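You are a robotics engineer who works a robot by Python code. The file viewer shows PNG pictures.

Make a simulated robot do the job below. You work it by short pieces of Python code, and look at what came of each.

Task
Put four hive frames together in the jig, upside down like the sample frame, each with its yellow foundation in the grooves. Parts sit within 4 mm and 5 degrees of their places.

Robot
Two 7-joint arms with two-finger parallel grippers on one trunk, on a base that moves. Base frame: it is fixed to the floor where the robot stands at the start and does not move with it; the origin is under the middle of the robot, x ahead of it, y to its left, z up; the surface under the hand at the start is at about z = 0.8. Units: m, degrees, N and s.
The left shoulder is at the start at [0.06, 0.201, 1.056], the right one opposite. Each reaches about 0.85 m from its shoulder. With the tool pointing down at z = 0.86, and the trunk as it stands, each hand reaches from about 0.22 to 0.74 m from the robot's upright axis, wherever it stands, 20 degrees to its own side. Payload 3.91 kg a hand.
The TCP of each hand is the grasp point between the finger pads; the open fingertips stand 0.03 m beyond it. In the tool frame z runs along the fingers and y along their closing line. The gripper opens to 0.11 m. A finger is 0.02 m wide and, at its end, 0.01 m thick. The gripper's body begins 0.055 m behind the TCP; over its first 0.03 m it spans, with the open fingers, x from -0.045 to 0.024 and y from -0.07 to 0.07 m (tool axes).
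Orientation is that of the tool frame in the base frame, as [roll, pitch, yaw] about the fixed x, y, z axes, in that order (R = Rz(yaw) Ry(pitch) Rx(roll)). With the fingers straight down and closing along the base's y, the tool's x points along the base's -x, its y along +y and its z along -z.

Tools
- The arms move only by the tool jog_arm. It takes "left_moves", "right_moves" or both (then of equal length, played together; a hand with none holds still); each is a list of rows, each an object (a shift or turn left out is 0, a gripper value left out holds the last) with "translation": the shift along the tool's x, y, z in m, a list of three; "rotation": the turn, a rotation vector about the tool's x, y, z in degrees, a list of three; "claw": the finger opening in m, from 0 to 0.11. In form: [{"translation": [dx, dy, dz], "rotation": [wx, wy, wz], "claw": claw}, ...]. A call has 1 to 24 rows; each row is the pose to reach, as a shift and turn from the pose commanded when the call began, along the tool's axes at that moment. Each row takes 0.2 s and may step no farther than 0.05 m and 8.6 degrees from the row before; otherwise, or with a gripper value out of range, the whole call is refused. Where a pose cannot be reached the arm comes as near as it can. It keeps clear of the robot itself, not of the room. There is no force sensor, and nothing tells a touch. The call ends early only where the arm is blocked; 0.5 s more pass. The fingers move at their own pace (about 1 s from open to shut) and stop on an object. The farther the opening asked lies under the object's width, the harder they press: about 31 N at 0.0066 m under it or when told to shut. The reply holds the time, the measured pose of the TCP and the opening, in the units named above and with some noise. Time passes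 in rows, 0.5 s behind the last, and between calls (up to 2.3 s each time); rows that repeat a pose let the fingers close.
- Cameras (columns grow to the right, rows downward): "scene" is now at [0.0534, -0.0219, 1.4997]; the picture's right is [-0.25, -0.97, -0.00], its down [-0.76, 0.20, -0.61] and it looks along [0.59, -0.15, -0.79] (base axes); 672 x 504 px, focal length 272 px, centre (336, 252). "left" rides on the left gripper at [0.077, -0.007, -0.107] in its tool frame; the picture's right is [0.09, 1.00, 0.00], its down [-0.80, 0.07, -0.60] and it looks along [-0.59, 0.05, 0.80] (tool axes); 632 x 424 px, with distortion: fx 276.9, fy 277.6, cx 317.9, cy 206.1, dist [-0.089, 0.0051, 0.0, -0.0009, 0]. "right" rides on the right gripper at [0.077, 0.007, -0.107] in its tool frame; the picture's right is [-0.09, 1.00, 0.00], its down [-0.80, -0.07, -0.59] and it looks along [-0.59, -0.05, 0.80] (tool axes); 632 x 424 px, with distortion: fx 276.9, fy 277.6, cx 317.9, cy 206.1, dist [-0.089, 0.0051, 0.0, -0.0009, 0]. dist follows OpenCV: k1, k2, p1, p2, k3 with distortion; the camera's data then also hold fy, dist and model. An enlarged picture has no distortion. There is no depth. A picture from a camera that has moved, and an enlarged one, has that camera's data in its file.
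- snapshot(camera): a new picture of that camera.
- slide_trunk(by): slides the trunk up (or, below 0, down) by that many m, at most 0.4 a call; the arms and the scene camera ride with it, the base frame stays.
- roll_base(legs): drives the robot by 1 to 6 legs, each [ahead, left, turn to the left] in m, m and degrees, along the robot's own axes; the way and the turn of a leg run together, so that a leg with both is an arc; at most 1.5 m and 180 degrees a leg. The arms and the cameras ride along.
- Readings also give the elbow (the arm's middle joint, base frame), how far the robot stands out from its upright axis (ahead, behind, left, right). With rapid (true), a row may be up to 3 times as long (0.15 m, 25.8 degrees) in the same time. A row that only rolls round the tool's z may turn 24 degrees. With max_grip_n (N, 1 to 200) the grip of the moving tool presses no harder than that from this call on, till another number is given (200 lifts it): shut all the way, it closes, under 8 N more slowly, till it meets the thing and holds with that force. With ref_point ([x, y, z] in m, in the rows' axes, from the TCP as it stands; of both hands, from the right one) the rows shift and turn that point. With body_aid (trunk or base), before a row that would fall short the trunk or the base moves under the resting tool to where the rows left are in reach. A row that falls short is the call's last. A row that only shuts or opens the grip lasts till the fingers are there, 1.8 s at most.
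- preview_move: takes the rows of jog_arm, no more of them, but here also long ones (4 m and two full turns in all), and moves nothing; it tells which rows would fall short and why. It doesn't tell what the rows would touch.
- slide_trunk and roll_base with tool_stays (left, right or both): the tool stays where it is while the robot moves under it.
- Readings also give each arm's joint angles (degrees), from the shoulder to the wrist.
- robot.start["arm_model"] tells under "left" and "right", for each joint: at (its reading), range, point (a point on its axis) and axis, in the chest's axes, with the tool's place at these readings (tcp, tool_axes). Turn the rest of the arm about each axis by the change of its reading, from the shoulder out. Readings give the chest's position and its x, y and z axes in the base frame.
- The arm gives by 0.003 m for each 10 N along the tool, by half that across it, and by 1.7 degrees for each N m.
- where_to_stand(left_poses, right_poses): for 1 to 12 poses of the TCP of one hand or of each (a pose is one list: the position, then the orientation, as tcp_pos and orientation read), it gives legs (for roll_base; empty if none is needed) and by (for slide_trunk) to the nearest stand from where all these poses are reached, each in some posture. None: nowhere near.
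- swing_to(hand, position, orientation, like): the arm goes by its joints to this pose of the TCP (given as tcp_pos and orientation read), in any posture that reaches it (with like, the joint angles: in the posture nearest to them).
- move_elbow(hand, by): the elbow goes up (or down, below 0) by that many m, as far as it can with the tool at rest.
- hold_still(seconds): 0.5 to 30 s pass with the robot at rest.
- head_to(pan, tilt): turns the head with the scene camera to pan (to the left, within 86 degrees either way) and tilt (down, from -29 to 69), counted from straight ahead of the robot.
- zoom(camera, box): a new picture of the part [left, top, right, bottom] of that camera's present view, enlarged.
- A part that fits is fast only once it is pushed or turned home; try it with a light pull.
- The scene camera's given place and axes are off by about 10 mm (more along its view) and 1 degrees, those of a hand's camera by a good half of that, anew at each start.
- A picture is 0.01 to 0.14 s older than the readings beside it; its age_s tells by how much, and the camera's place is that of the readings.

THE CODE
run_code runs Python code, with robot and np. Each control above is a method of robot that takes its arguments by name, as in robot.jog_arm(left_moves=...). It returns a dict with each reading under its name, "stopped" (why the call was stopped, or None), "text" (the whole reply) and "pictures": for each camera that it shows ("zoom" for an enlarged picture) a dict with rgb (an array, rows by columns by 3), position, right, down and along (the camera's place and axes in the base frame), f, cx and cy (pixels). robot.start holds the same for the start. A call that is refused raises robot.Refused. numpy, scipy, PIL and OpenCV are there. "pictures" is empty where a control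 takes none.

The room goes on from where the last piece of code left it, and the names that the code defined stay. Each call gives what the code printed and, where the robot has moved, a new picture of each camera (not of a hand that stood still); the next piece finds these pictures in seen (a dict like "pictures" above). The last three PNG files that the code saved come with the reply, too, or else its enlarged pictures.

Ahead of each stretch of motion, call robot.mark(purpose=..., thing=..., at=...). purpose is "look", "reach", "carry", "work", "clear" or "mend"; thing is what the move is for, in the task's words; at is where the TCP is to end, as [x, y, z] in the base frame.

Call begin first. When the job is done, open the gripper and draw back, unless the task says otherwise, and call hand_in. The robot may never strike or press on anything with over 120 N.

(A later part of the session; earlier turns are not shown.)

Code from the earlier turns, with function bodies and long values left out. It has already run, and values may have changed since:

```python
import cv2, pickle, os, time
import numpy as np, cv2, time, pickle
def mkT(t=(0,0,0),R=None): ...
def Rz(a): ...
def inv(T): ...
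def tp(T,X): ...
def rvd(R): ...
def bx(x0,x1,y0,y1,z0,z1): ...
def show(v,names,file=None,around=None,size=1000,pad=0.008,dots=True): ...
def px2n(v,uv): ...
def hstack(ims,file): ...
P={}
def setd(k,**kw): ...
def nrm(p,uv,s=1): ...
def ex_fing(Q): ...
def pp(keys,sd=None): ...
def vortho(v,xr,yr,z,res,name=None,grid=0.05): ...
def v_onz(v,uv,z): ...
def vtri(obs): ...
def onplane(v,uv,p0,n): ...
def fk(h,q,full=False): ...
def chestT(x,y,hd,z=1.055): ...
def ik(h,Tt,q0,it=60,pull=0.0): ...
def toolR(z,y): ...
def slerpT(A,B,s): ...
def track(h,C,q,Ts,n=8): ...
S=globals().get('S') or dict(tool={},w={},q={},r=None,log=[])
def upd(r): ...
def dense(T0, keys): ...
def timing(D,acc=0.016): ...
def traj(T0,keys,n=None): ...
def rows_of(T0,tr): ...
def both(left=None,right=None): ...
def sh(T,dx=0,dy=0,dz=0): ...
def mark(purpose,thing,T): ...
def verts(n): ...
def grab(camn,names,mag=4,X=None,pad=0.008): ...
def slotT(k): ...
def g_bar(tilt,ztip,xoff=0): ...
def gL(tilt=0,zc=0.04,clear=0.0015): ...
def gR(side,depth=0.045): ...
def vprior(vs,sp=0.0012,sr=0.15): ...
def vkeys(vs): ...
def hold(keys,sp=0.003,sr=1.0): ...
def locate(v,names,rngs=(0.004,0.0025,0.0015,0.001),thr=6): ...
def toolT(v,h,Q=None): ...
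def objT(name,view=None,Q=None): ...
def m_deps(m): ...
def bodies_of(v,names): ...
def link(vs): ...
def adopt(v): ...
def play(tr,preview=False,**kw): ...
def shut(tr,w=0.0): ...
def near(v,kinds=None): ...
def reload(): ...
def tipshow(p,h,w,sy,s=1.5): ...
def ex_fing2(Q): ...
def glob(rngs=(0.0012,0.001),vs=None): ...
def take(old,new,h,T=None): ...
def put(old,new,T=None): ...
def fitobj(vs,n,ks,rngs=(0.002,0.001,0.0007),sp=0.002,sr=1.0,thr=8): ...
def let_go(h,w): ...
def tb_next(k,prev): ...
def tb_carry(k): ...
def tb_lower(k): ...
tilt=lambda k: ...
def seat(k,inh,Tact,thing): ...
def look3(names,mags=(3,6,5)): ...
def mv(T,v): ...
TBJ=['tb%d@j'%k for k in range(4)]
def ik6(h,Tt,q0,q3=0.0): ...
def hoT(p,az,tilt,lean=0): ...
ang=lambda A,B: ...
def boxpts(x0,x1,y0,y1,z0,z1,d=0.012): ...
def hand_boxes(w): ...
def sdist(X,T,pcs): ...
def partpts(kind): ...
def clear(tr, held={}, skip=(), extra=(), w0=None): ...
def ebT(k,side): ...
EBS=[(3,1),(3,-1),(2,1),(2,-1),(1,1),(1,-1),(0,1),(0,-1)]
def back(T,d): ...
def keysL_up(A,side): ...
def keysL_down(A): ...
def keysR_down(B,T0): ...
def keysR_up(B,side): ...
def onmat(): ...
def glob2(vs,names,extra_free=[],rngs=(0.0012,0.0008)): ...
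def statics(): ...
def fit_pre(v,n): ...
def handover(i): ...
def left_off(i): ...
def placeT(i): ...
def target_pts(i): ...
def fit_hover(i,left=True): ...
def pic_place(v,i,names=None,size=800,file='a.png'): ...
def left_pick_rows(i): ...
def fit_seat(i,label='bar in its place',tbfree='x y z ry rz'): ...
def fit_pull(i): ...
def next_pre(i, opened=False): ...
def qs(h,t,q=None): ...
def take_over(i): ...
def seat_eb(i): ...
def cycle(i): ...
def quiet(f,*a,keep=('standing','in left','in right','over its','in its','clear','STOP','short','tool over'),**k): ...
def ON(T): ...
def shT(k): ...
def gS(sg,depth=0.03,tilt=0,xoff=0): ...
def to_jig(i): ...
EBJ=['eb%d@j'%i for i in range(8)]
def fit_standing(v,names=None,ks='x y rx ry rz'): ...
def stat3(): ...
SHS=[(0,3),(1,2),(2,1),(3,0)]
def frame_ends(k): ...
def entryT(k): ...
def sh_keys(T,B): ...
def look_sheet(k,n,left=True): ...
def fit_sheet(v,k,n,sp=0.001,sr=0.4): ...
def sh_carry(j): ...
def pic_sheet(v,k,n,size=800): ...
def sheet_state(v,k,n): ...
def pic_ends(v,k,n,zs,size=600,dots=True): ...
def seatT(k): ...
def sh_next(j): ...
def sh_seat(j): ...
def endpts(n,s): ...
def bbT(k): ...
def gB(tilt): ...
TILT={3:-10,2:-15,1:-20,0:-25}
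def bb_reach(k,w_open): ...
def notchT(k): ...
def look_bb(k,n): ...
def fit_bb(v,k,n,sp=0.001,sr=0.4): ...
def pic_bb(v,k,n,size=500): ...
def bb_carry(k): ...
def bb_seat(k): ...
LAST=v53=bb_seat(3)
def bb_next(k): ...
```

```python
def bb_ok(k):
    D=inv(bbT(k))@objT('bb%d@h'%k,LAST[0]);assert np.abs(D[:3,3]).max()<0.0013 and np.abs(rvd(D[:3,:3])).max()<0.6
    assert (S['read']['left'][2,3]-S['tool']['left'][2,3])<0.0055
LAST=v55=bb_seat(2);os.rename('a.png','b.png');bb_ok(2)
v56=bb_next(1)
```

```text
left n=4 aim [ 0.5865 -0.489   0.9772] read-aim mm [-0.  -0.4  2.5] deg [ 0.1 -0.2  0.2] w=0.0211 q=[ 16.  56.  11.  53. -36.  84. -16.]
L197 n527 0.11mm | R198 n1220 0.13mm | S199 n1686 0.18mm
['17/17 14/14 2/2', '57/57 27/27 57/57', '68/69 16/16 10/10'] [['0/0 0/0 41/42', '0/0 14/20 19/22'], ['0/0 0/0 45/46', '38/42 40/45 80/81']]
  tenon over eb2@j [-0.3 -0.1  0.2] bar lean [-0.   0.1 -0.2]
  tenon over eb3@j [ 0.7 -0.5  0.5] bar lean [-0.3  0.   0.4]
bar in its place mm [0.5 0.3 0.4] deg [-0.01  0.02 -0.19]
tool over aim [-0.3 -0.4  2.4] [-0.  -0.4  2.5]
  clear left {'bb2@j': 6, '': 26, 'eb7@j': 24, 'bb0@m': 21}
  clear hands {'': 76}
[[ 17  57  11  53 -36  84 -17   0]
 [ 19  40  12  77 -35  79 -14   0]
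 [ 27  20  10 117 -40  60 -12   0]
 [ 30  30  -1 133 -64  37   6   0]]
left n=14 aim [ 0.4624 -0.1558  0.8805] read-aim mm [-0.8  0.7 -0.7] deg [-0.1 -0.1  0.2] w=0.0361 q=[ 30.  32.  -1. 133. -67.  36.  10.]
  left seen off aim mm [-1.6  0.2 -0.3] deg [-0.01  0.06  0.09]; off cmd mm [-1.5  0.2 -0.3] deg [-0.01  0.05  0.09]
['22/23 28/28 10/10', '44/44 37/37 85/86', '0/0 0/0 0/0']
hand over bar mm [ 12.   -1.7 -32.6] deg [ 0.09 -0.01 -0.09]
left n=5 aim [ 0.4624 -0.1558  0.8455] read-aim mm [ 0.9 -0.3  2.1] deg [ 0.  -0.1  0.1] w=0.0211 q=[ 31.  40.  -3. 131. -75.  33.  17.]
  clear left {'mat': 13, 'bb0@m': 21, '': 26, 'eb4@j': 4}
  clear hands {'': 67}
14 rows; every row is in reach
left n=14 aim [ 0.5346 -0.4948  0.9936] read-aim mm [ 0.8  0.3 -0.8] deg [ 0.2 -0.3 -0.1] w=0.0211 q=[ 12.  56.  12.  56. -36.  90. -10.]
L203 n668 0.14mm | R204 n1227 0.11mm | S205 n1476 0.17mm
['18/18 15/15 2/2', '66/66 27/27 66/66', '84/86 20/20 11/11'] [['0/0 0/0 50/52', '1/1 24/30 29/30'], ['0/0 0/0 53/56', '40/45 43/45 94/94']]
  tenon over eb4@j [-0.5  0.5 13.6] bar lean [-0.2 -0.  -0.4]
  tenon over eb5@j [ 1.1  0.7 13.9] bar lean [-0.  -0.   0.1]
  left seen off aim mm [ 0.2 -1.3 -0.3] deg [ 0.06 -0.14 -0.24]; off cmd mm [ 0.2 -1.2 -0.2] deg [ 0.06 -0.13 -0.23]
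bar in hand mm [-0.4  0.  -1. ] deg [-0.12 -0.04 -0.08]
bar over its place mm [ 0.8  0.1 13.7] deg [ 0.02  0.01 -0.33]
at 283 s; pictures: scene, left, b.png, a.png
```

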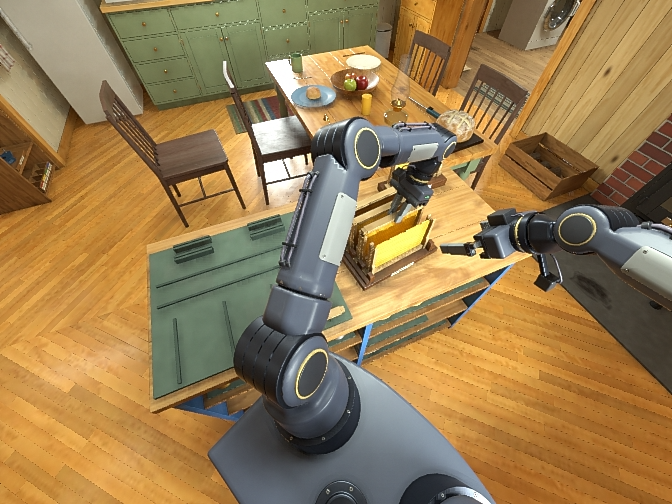

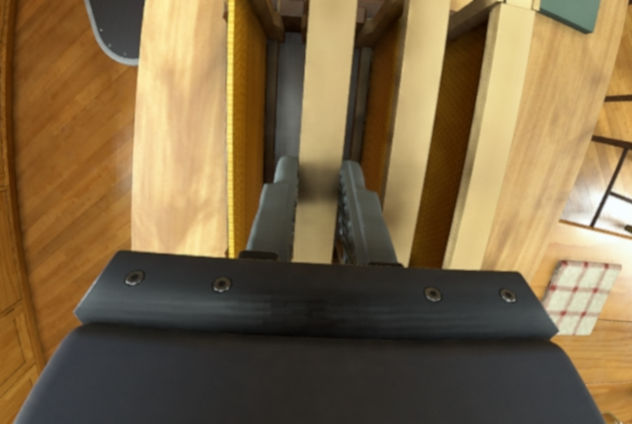

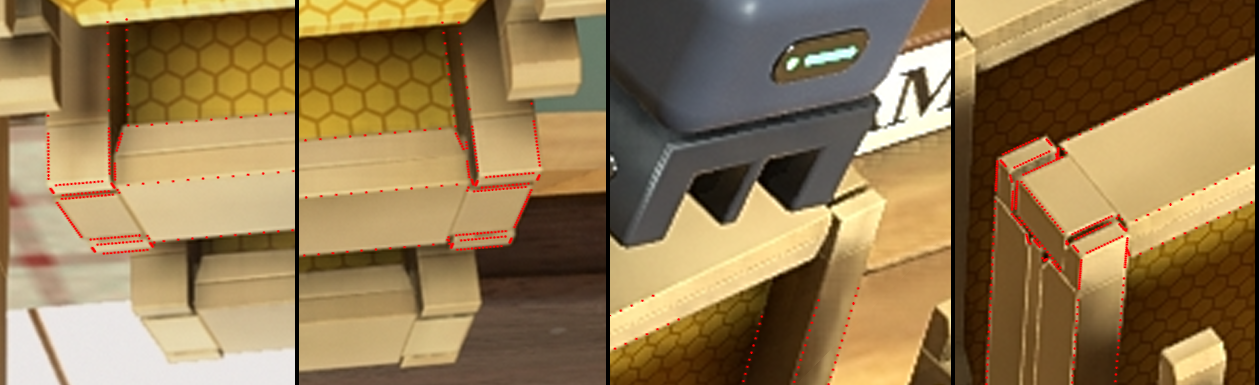

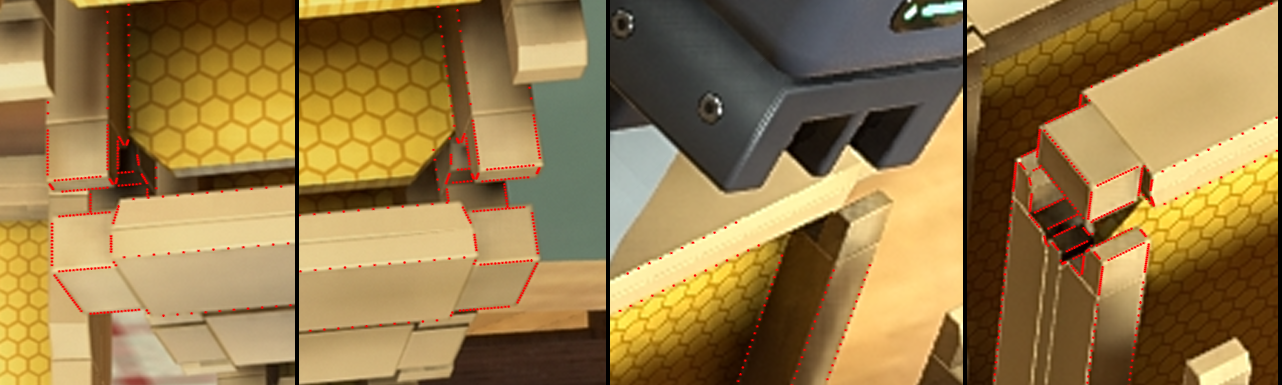

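```python
LAST=v57=bb_seat(1);bb_ok(1)
G=gB(TILT[0]);T=objT('bb0@m')@G;B=notchT(0)@G;up=sh(B,dz=0.05);M_=stT(T,up,0.15);M_[2,3]=up[2,3]+0.002
t_=traj(T,[dict(T=sh(T,dz=0.05),r=0.025,v=0.03),dict(T=M_,r=0.06),dict(T=up,rin=0.04,rout=0.012),dict(T=sh(B,dz=0.015),v=0.016)])
clear({'left':t_+[(B,None)]},{'left':('bb',inv(G))},skip=['bb0@m'],dmin=-9);
```

```text
left n=4 aim [ 0.5347 -0.4952  0.9776] read-aim mm [-0.8  1.4  0.8] deg [ 0.  -0.1  0.3] w=0.0211 q=[ 12.  57.  12.  56. -36.  88. -10.]
L206 n571 0.13mm | R207 n1191 0.11mm | S208 n1403 0.18mm
['16/18 15/15 2/2', '57/57 27/27 57/57', '64/64 20/20 11/11'] [['0/0 0/0 47/47', '1/1 19/30 13/15'], ['0/0 0/0 45/45', '42/45 45/45 74/76']]
  tenon over eb4@j [ 0.4 -0.2  0.4] bar lean [-0.2 -0.2 -0.4]
  tenon over eb5@j [ 0.1 -0.6  0.8] bar lean [-0.   0.2  0.1]
bar in its place mm [ 0.5 -0.1  0.5] deg [-0.08  0.05  0.02]
tool over aim [-0.1 -0.5  2.2] [-0.8  1.4  0.8]
  clear left {'mat': 13, '': 30, 'eb7@j': 4, 'eb6@j': 0}
  clear hands {'': 31}
at 284 s; pictures: scene, left, a.png
```

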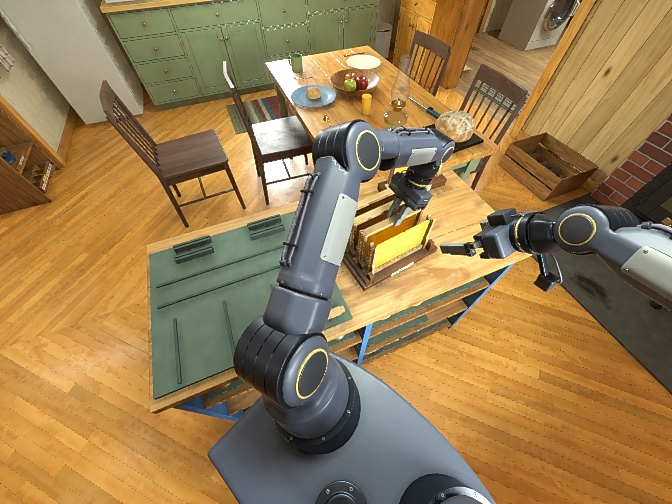

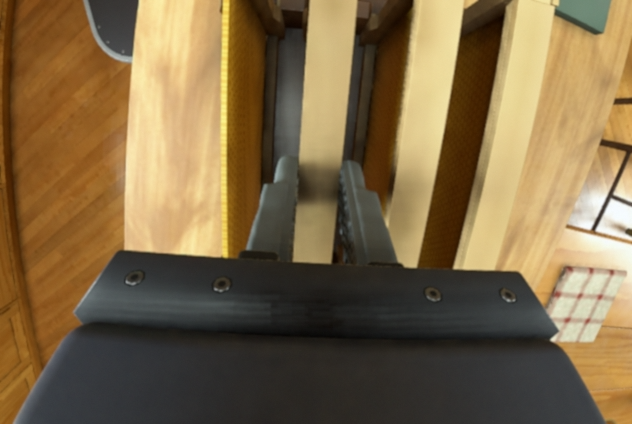

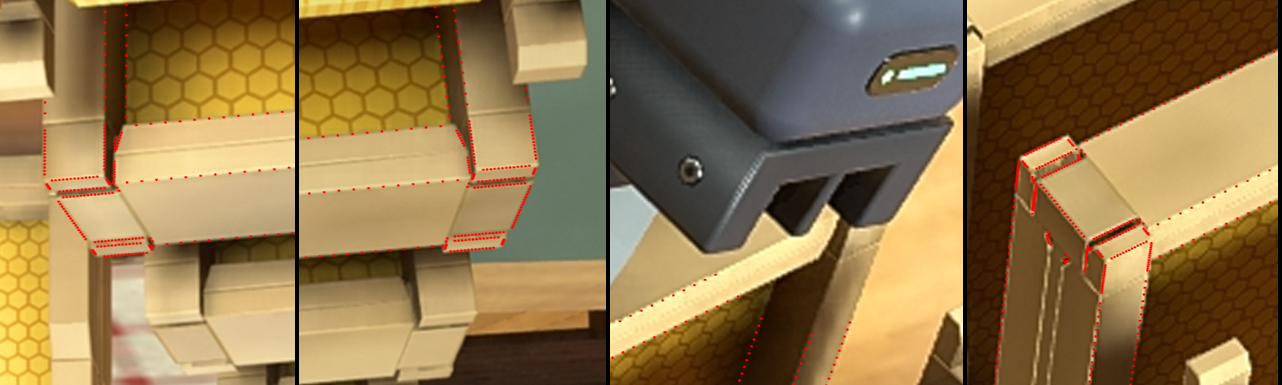

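```python
v58=bb_next(0)
```

```text
clear left {'bb1@j': 6, '': 26, 'eb7@j': 24, 'bb0@m': 21}
  clear hands {'': 47}
[[ 12  58  12  55 -36  88 -10   0]
 [ 14  41  13  80 -35  83  -6   0]
 [ 20  22  12 121 -40  65  -1   0]
 [ 23  35   1 137 -65  41  19   0]]
left n=14 aim [ 0.4142 -0.154   0.8803] read-aim mm [ 0.4  1.2 -1. ] deg [-0.2  0.1 -0.1] w=0.0361 q=[ 23.  37.   0. 137. -68.  40.  22.]
  left seen off aim mm [-0.4  0.5 -0.4] deg [-0.04  0.04 -0.07]; off cmd mm [-0.4  0.4 -0.4] deg [-0.04  0.04 -0.07]
['29/29 28/28 8/8', '0/0 12/12 32/33', '0/0 0/0 0/0']
hand over bar mm [ 15.   -0.6 -31.2] deg [-0.01 -0.05  0.12]
left n=5 aim [ 0.4143 -0.154   0.8453] read-aim mm [ 0.2 -0.8  0.9] deg [-0.   0.2  0.4] w=0.0211 q=[ 24.  45.  -2. 135. -75.  36.  29.]
  clear left {'mat': 13, '': 26, 'eb7@j': 4}
  clear hands {'': 31}
14 rows; every row is in reach
left n=14 aim [ 0.4827 -0.4998  0.9934] read-aim mm [0.3 1.9 0.2] deg [ 0.2 -0.1  0.1] w=0.0211 q=[  7.  58.  12.  57. -35.  94.  -4.]
L212 n672 0.09mm | R213 n1168 0.10mm | S214 n1267 0.15mm
['18/18 15/15 2/2', '66/66 25/25 66/66', '77/86 20/22 4/11'] [['60/60 44/44 75/75', '63/64 40/44 37/38'], ['64/64 44/44 75/75', '46/46 44/45 100/101']]
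  tenon over eb6@j [-0.5  0.3 15. ] bar lean [ 0.1 -0.  -0.6]
  tenon over eb7@j [ 0.8 -0.5 15.4] bar lean [-0.1  0.  -0.1]
  left seen off aim mm [-0.3 -1.   0.3] deg [ 0.11 -0.14 -0.08]; off cmd mm [-0.2 -0.9  0.3] deg [ 0.11 -0.14 -0.08]
bar in hand mm [-0.1 -0.  -0.2] deg [-0.05  0.05  0.13]
bar over its place mm [ 0.7 -0.4 15.1] deg [0.09 0.15 0.05]
at 293 s; pictures: scene, left, a.png
```

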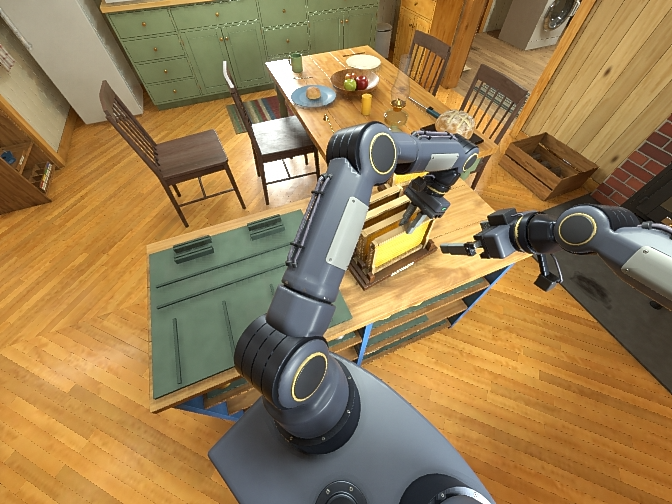

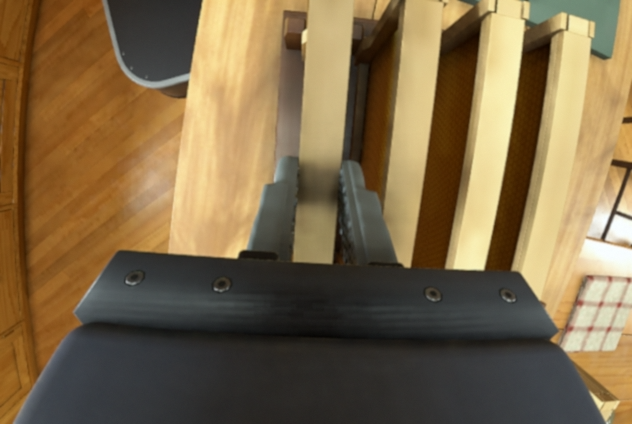

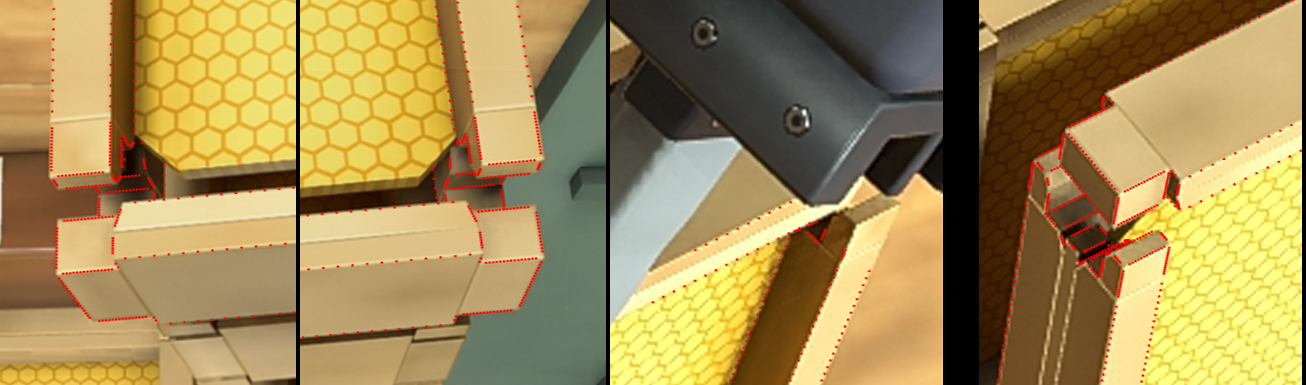

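```python
LAST=v59=bb_seat(0);bb_ok(0)
```

```text
left n=5 aim [ 0.4829 -0.5001  0.9766] read-aim mm [1.  1.3 2.9] deg [ 0.2 -0.1  0.2] w=0.0211 q=[  8.  60.  14.  57. -37.  93.  -3.]
L215 n622 0.09mm | R216 n1129 0.11mm | S217 n1223 0.16mm
['18/18 15/15 2/2', '57/57 25/25 56/56', '55/64 20/22 4/10'] [['60/60 44/44 57/57', '63/64 40/44 14/16'], ['64/64 44/44 62/62', '46/47 44/45 76/76']]
  tenon over eb6@j [ 0.4 -0.   0.7] bar lean [ 0.1 -0.1 -0.6]
  tenon over eb7@j [ 0.1 -0.4  0.5] bar lean [-0.   0.1 -0.1]
bar in its place mm [ 0.1 -0.2  0.5] deg [-0.06  0.01  0.1 ]
tool over aim [-0.3 -0.1  2.5] [1.  1.3 2.9]
at 294 s; pictures: scene, left, a.png
```

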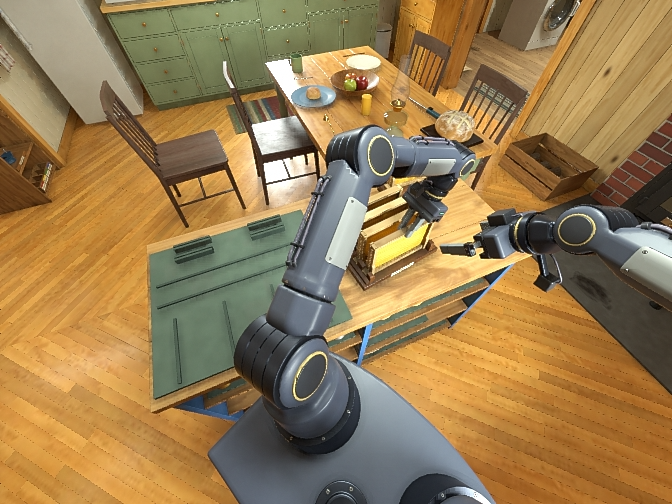

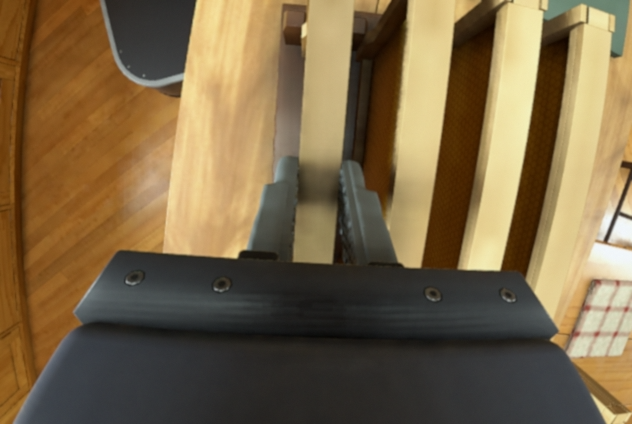

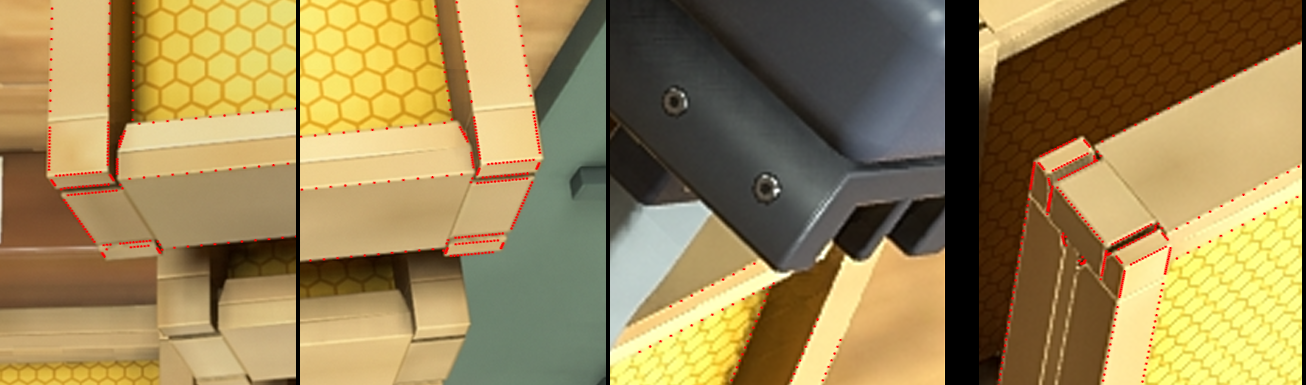

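```python
put('bb0@h','bb0@j',objT('bb0@h',LAST[0]));T=S['tool']['left'];E_=sh(objT('bb3@m')@gB(0),dy=-0.04,dz=0.24)
tr={'left':let_go('left',0.036)+traj(T,[dict(T=sh(T,dz=0.05),rin=0.02,rout=0.03,v=0.03),dict(T=E_)])}
tr['left'][5]=(tr['left'][5][0],0.11);tr['left'][6:]=[(a,None) for a,_ in tr['left'][6:]];tr['left'][1:5]=[(a,None) for a,_ in tr['left'][1:5]]
clear(tr,dmin=5);r=play(tr,True);assert 'every row is in reach' in r['text']
mark('clear','the finished frames',E_);play(tr)
BBJ=['bb%d@j'%k for k in range(4)];SHJ=['sh%d@j'%i for i,k in SHS];ALL=TBJ+EBJ+BBJ+SHJ
vF=link([grab('left',ALL+['jig'],4),grab('right',ALL+['jig'],5),grab('scene',ALL+['jig'],6)])
for w in vF:locate(w,['jig']+TBJ+EBJ+BBJ)
fr={n:('x y z rx ry rz',0.001,0.7) for n in EBJ+BBJ};fr.update({n:('x y ry rz',0.001,0.4) for n in TBJ})
joint(vF,['jig'],fr,rngs=(0.002,0.0012,0.0008))
def ideal(n):
    i=int(n[2])
    if n[:2]=='tb':return slotT(i)
    if n[:2]=='bb':return slotT(i)@mkT([0,0,P['eb.L']-P['eb.f2']+P['bb.th']])
    if n[:2]=='sh':return slotT(dict(SHS)[i])@mkT([0,0,P['tb.H']-P['tb.gd']])
    k,s=EBS[i];return slotT(k)@mkT([s*(P['tb.Li']+P['tb.nl'])/2,0,0],Rz(180 if s>0 else 0))
for n in ALL:
    D=inv(ideal(n))@objT(n);print(n,(D[:3,3]*1000).round(1),rvd(D[:3,:3]).round(1),[cover(w,n,nb=1) for w in vF])
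show(vF[2],ALL+['jig'],'a.png',size=1200,dots=False);hstack([show(vF[0],ALL,size=800),show(vF[1],ALL,size=800)],'b.png');show(vF[2],ALL,'c.png',size=1200);
```

```text
clear left {'bb0@j': 6, '': 37}
  clear hands {'': 50}
12 rows; every row is in reach
left n=12 aim [ 0.5592 -0.1939  1.0854] read-aim mm [ 0.2  1.9 -0.7] deg [0.  0.  0.1] w=0.1102 q=[ 44.  -2.   8. 113. -19.  58. -53.]
L218 n1122 0.15mm | R219 n1399 0.10mm | S220 n2053 0.14mm
tb0@j [0.5 0.6 0. ] [-0.1  0.   0.1] ['88/88', '143/143', '175/177']
tb1@j [-0.   0.5  0. ] [ 0. -0.  0.] ['46/46', None, '29/29']
tb2@j [-0.4  0.3  0. ] [-0.  0.  0.] ['32/32', None, '24/25']
tb3@j [-0. -0.  0.] [ 0.  -0.   0.2] ['89/95', None, '23/25']
eb0@j [ 0.   0.2 -0.1] [ 0.1 -0.1 -0.1] [None, '35/36', '46/56']
eb1@j [ 0.5 -0.2 -0.2] [ 0.1 -0.1  0.3] ['160/163', '37/37', '163/169']
eb2@j [ 0.2 -0.2 -0.1] [ 0.   0.1 -0.2] [None, '34/34', '47/61']
eb3@j [-0.2  0.5 -0.2] [-0.1  0.   0.6] ['110/111', '38/39', '164/169']
eb4@j [ 0.1 -0.9 -0.1] [-0.2 -0.1 -0.4] [None, '38/39', '59/67']
eb5@j [ 0.2  0.8 -0.2] [0.  0.1 0.2] ['102/102', '36/37', '154/166']
eb6@j [-0.3 -0.7 -0.1] [ 0.   0.  -0.5] [None, '170/170', '148/167']
eb7@j [ 0.6  0.9 -0.3] [-0.  -0.1  0.1] ['111/115', '166/166', '157/172']
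bb0@j [0.3 0.6 0.5] [ 0.1 -0.   0.2] [None, '156/156', '144/170']
bb1@j [-0.1  0.6  0.3] [ 0.1 -0.   0. ] ['8/8', '156/156', '124/160']
bb2@j [0.1 0.4 0.3] [ 0.1 -0.1 -0.3] ['16/16', '156/156', '135/171']
bb3@j [0.3 0.1 0.2] [-0.1 -0.1  0. ] ['26/29', '154/156', '146/166']
sh0@j [-0.   0.1  0.3] [-0.1  0.1  0.2] ['10/13', None, None]
sh1@j [-0.1  1.1  0.4] [0.  0.1 0. ] [None, None, '1/1']
sh2@j [ 1.2  0.9 -0.8] [-0.1 -0.  -0. ] [None, '0/1', None]
sh3@j [-0.2  1.3 -0. ] [-0.1  0.   0. ] [None, '6/7', '38/57']
at 297 s; pictures: scene, left, a.png, b.png, c.png
```

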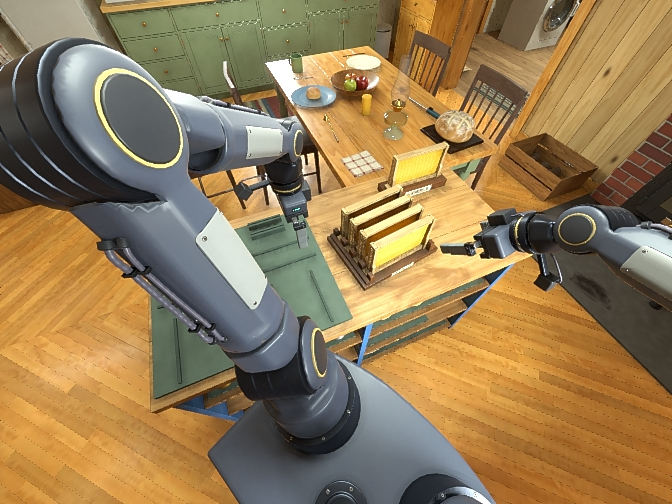

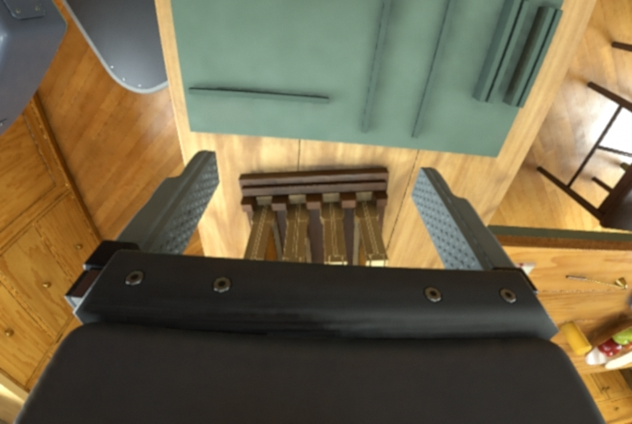

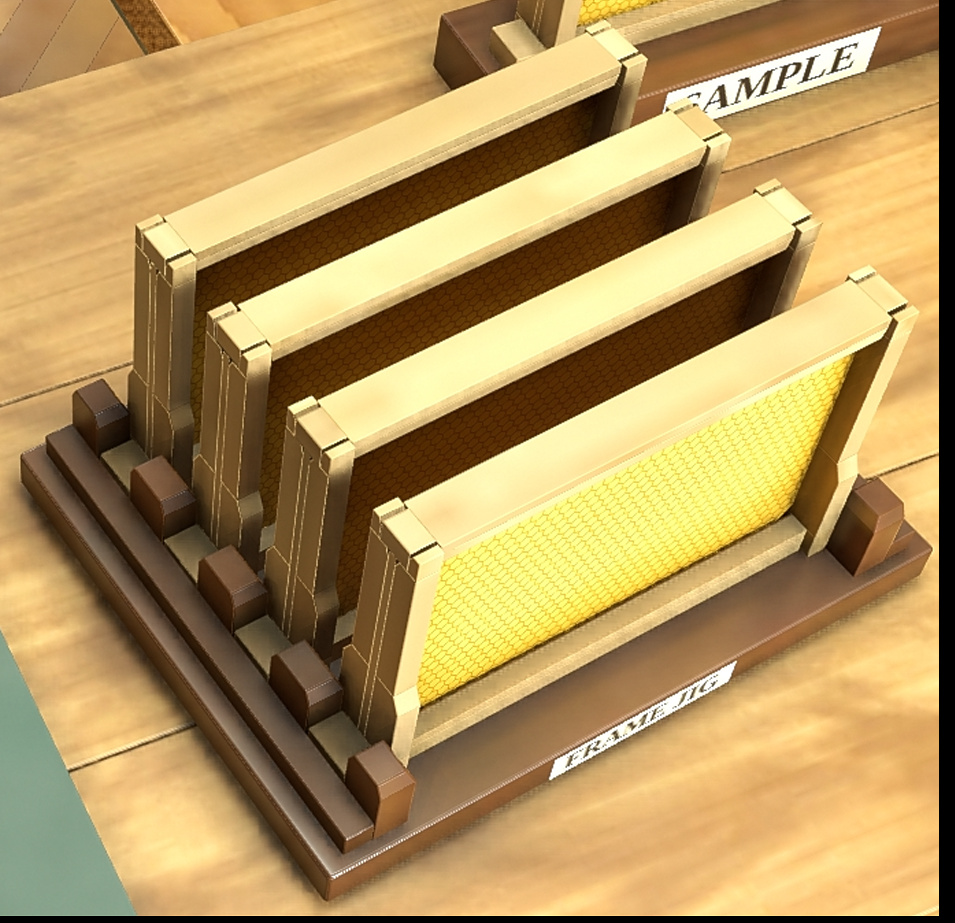

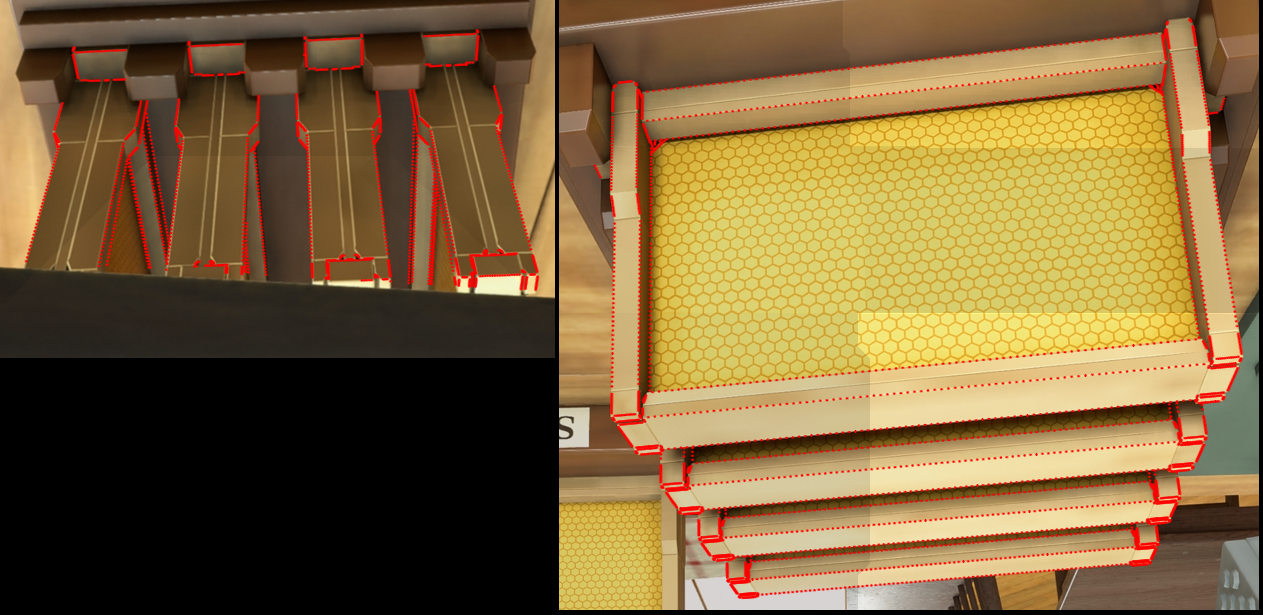

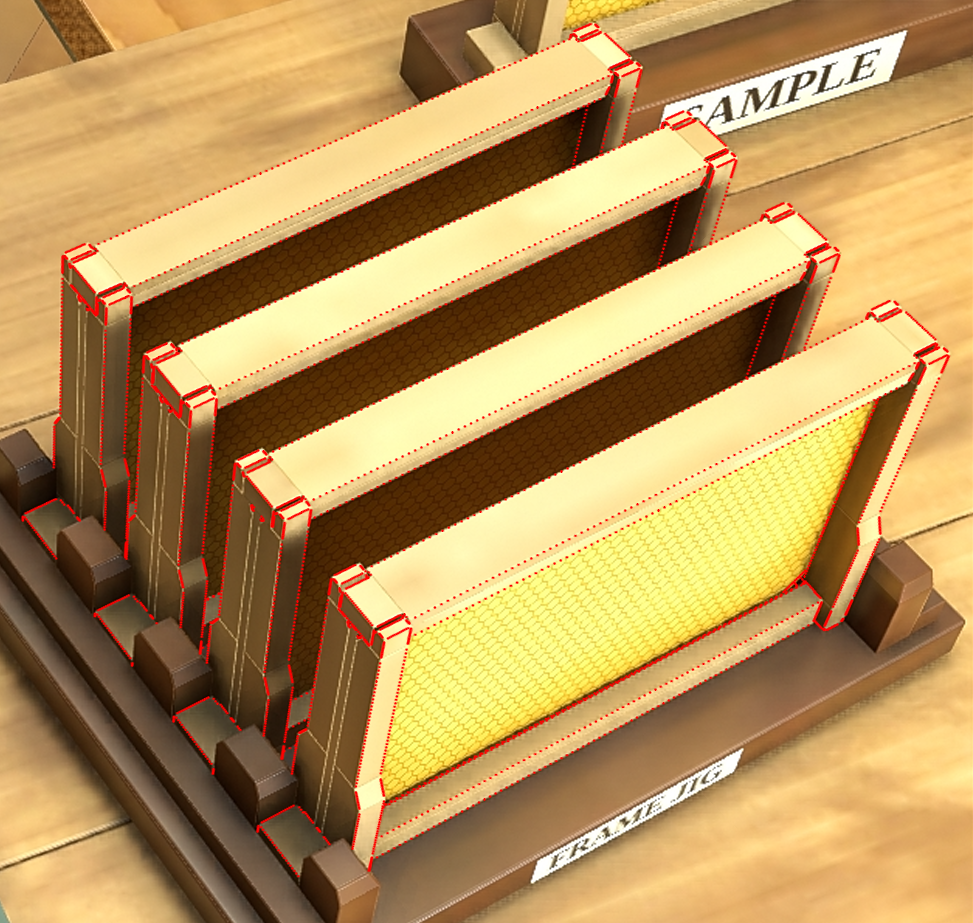

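Request:
hand_in()

```text
Handed in.
```

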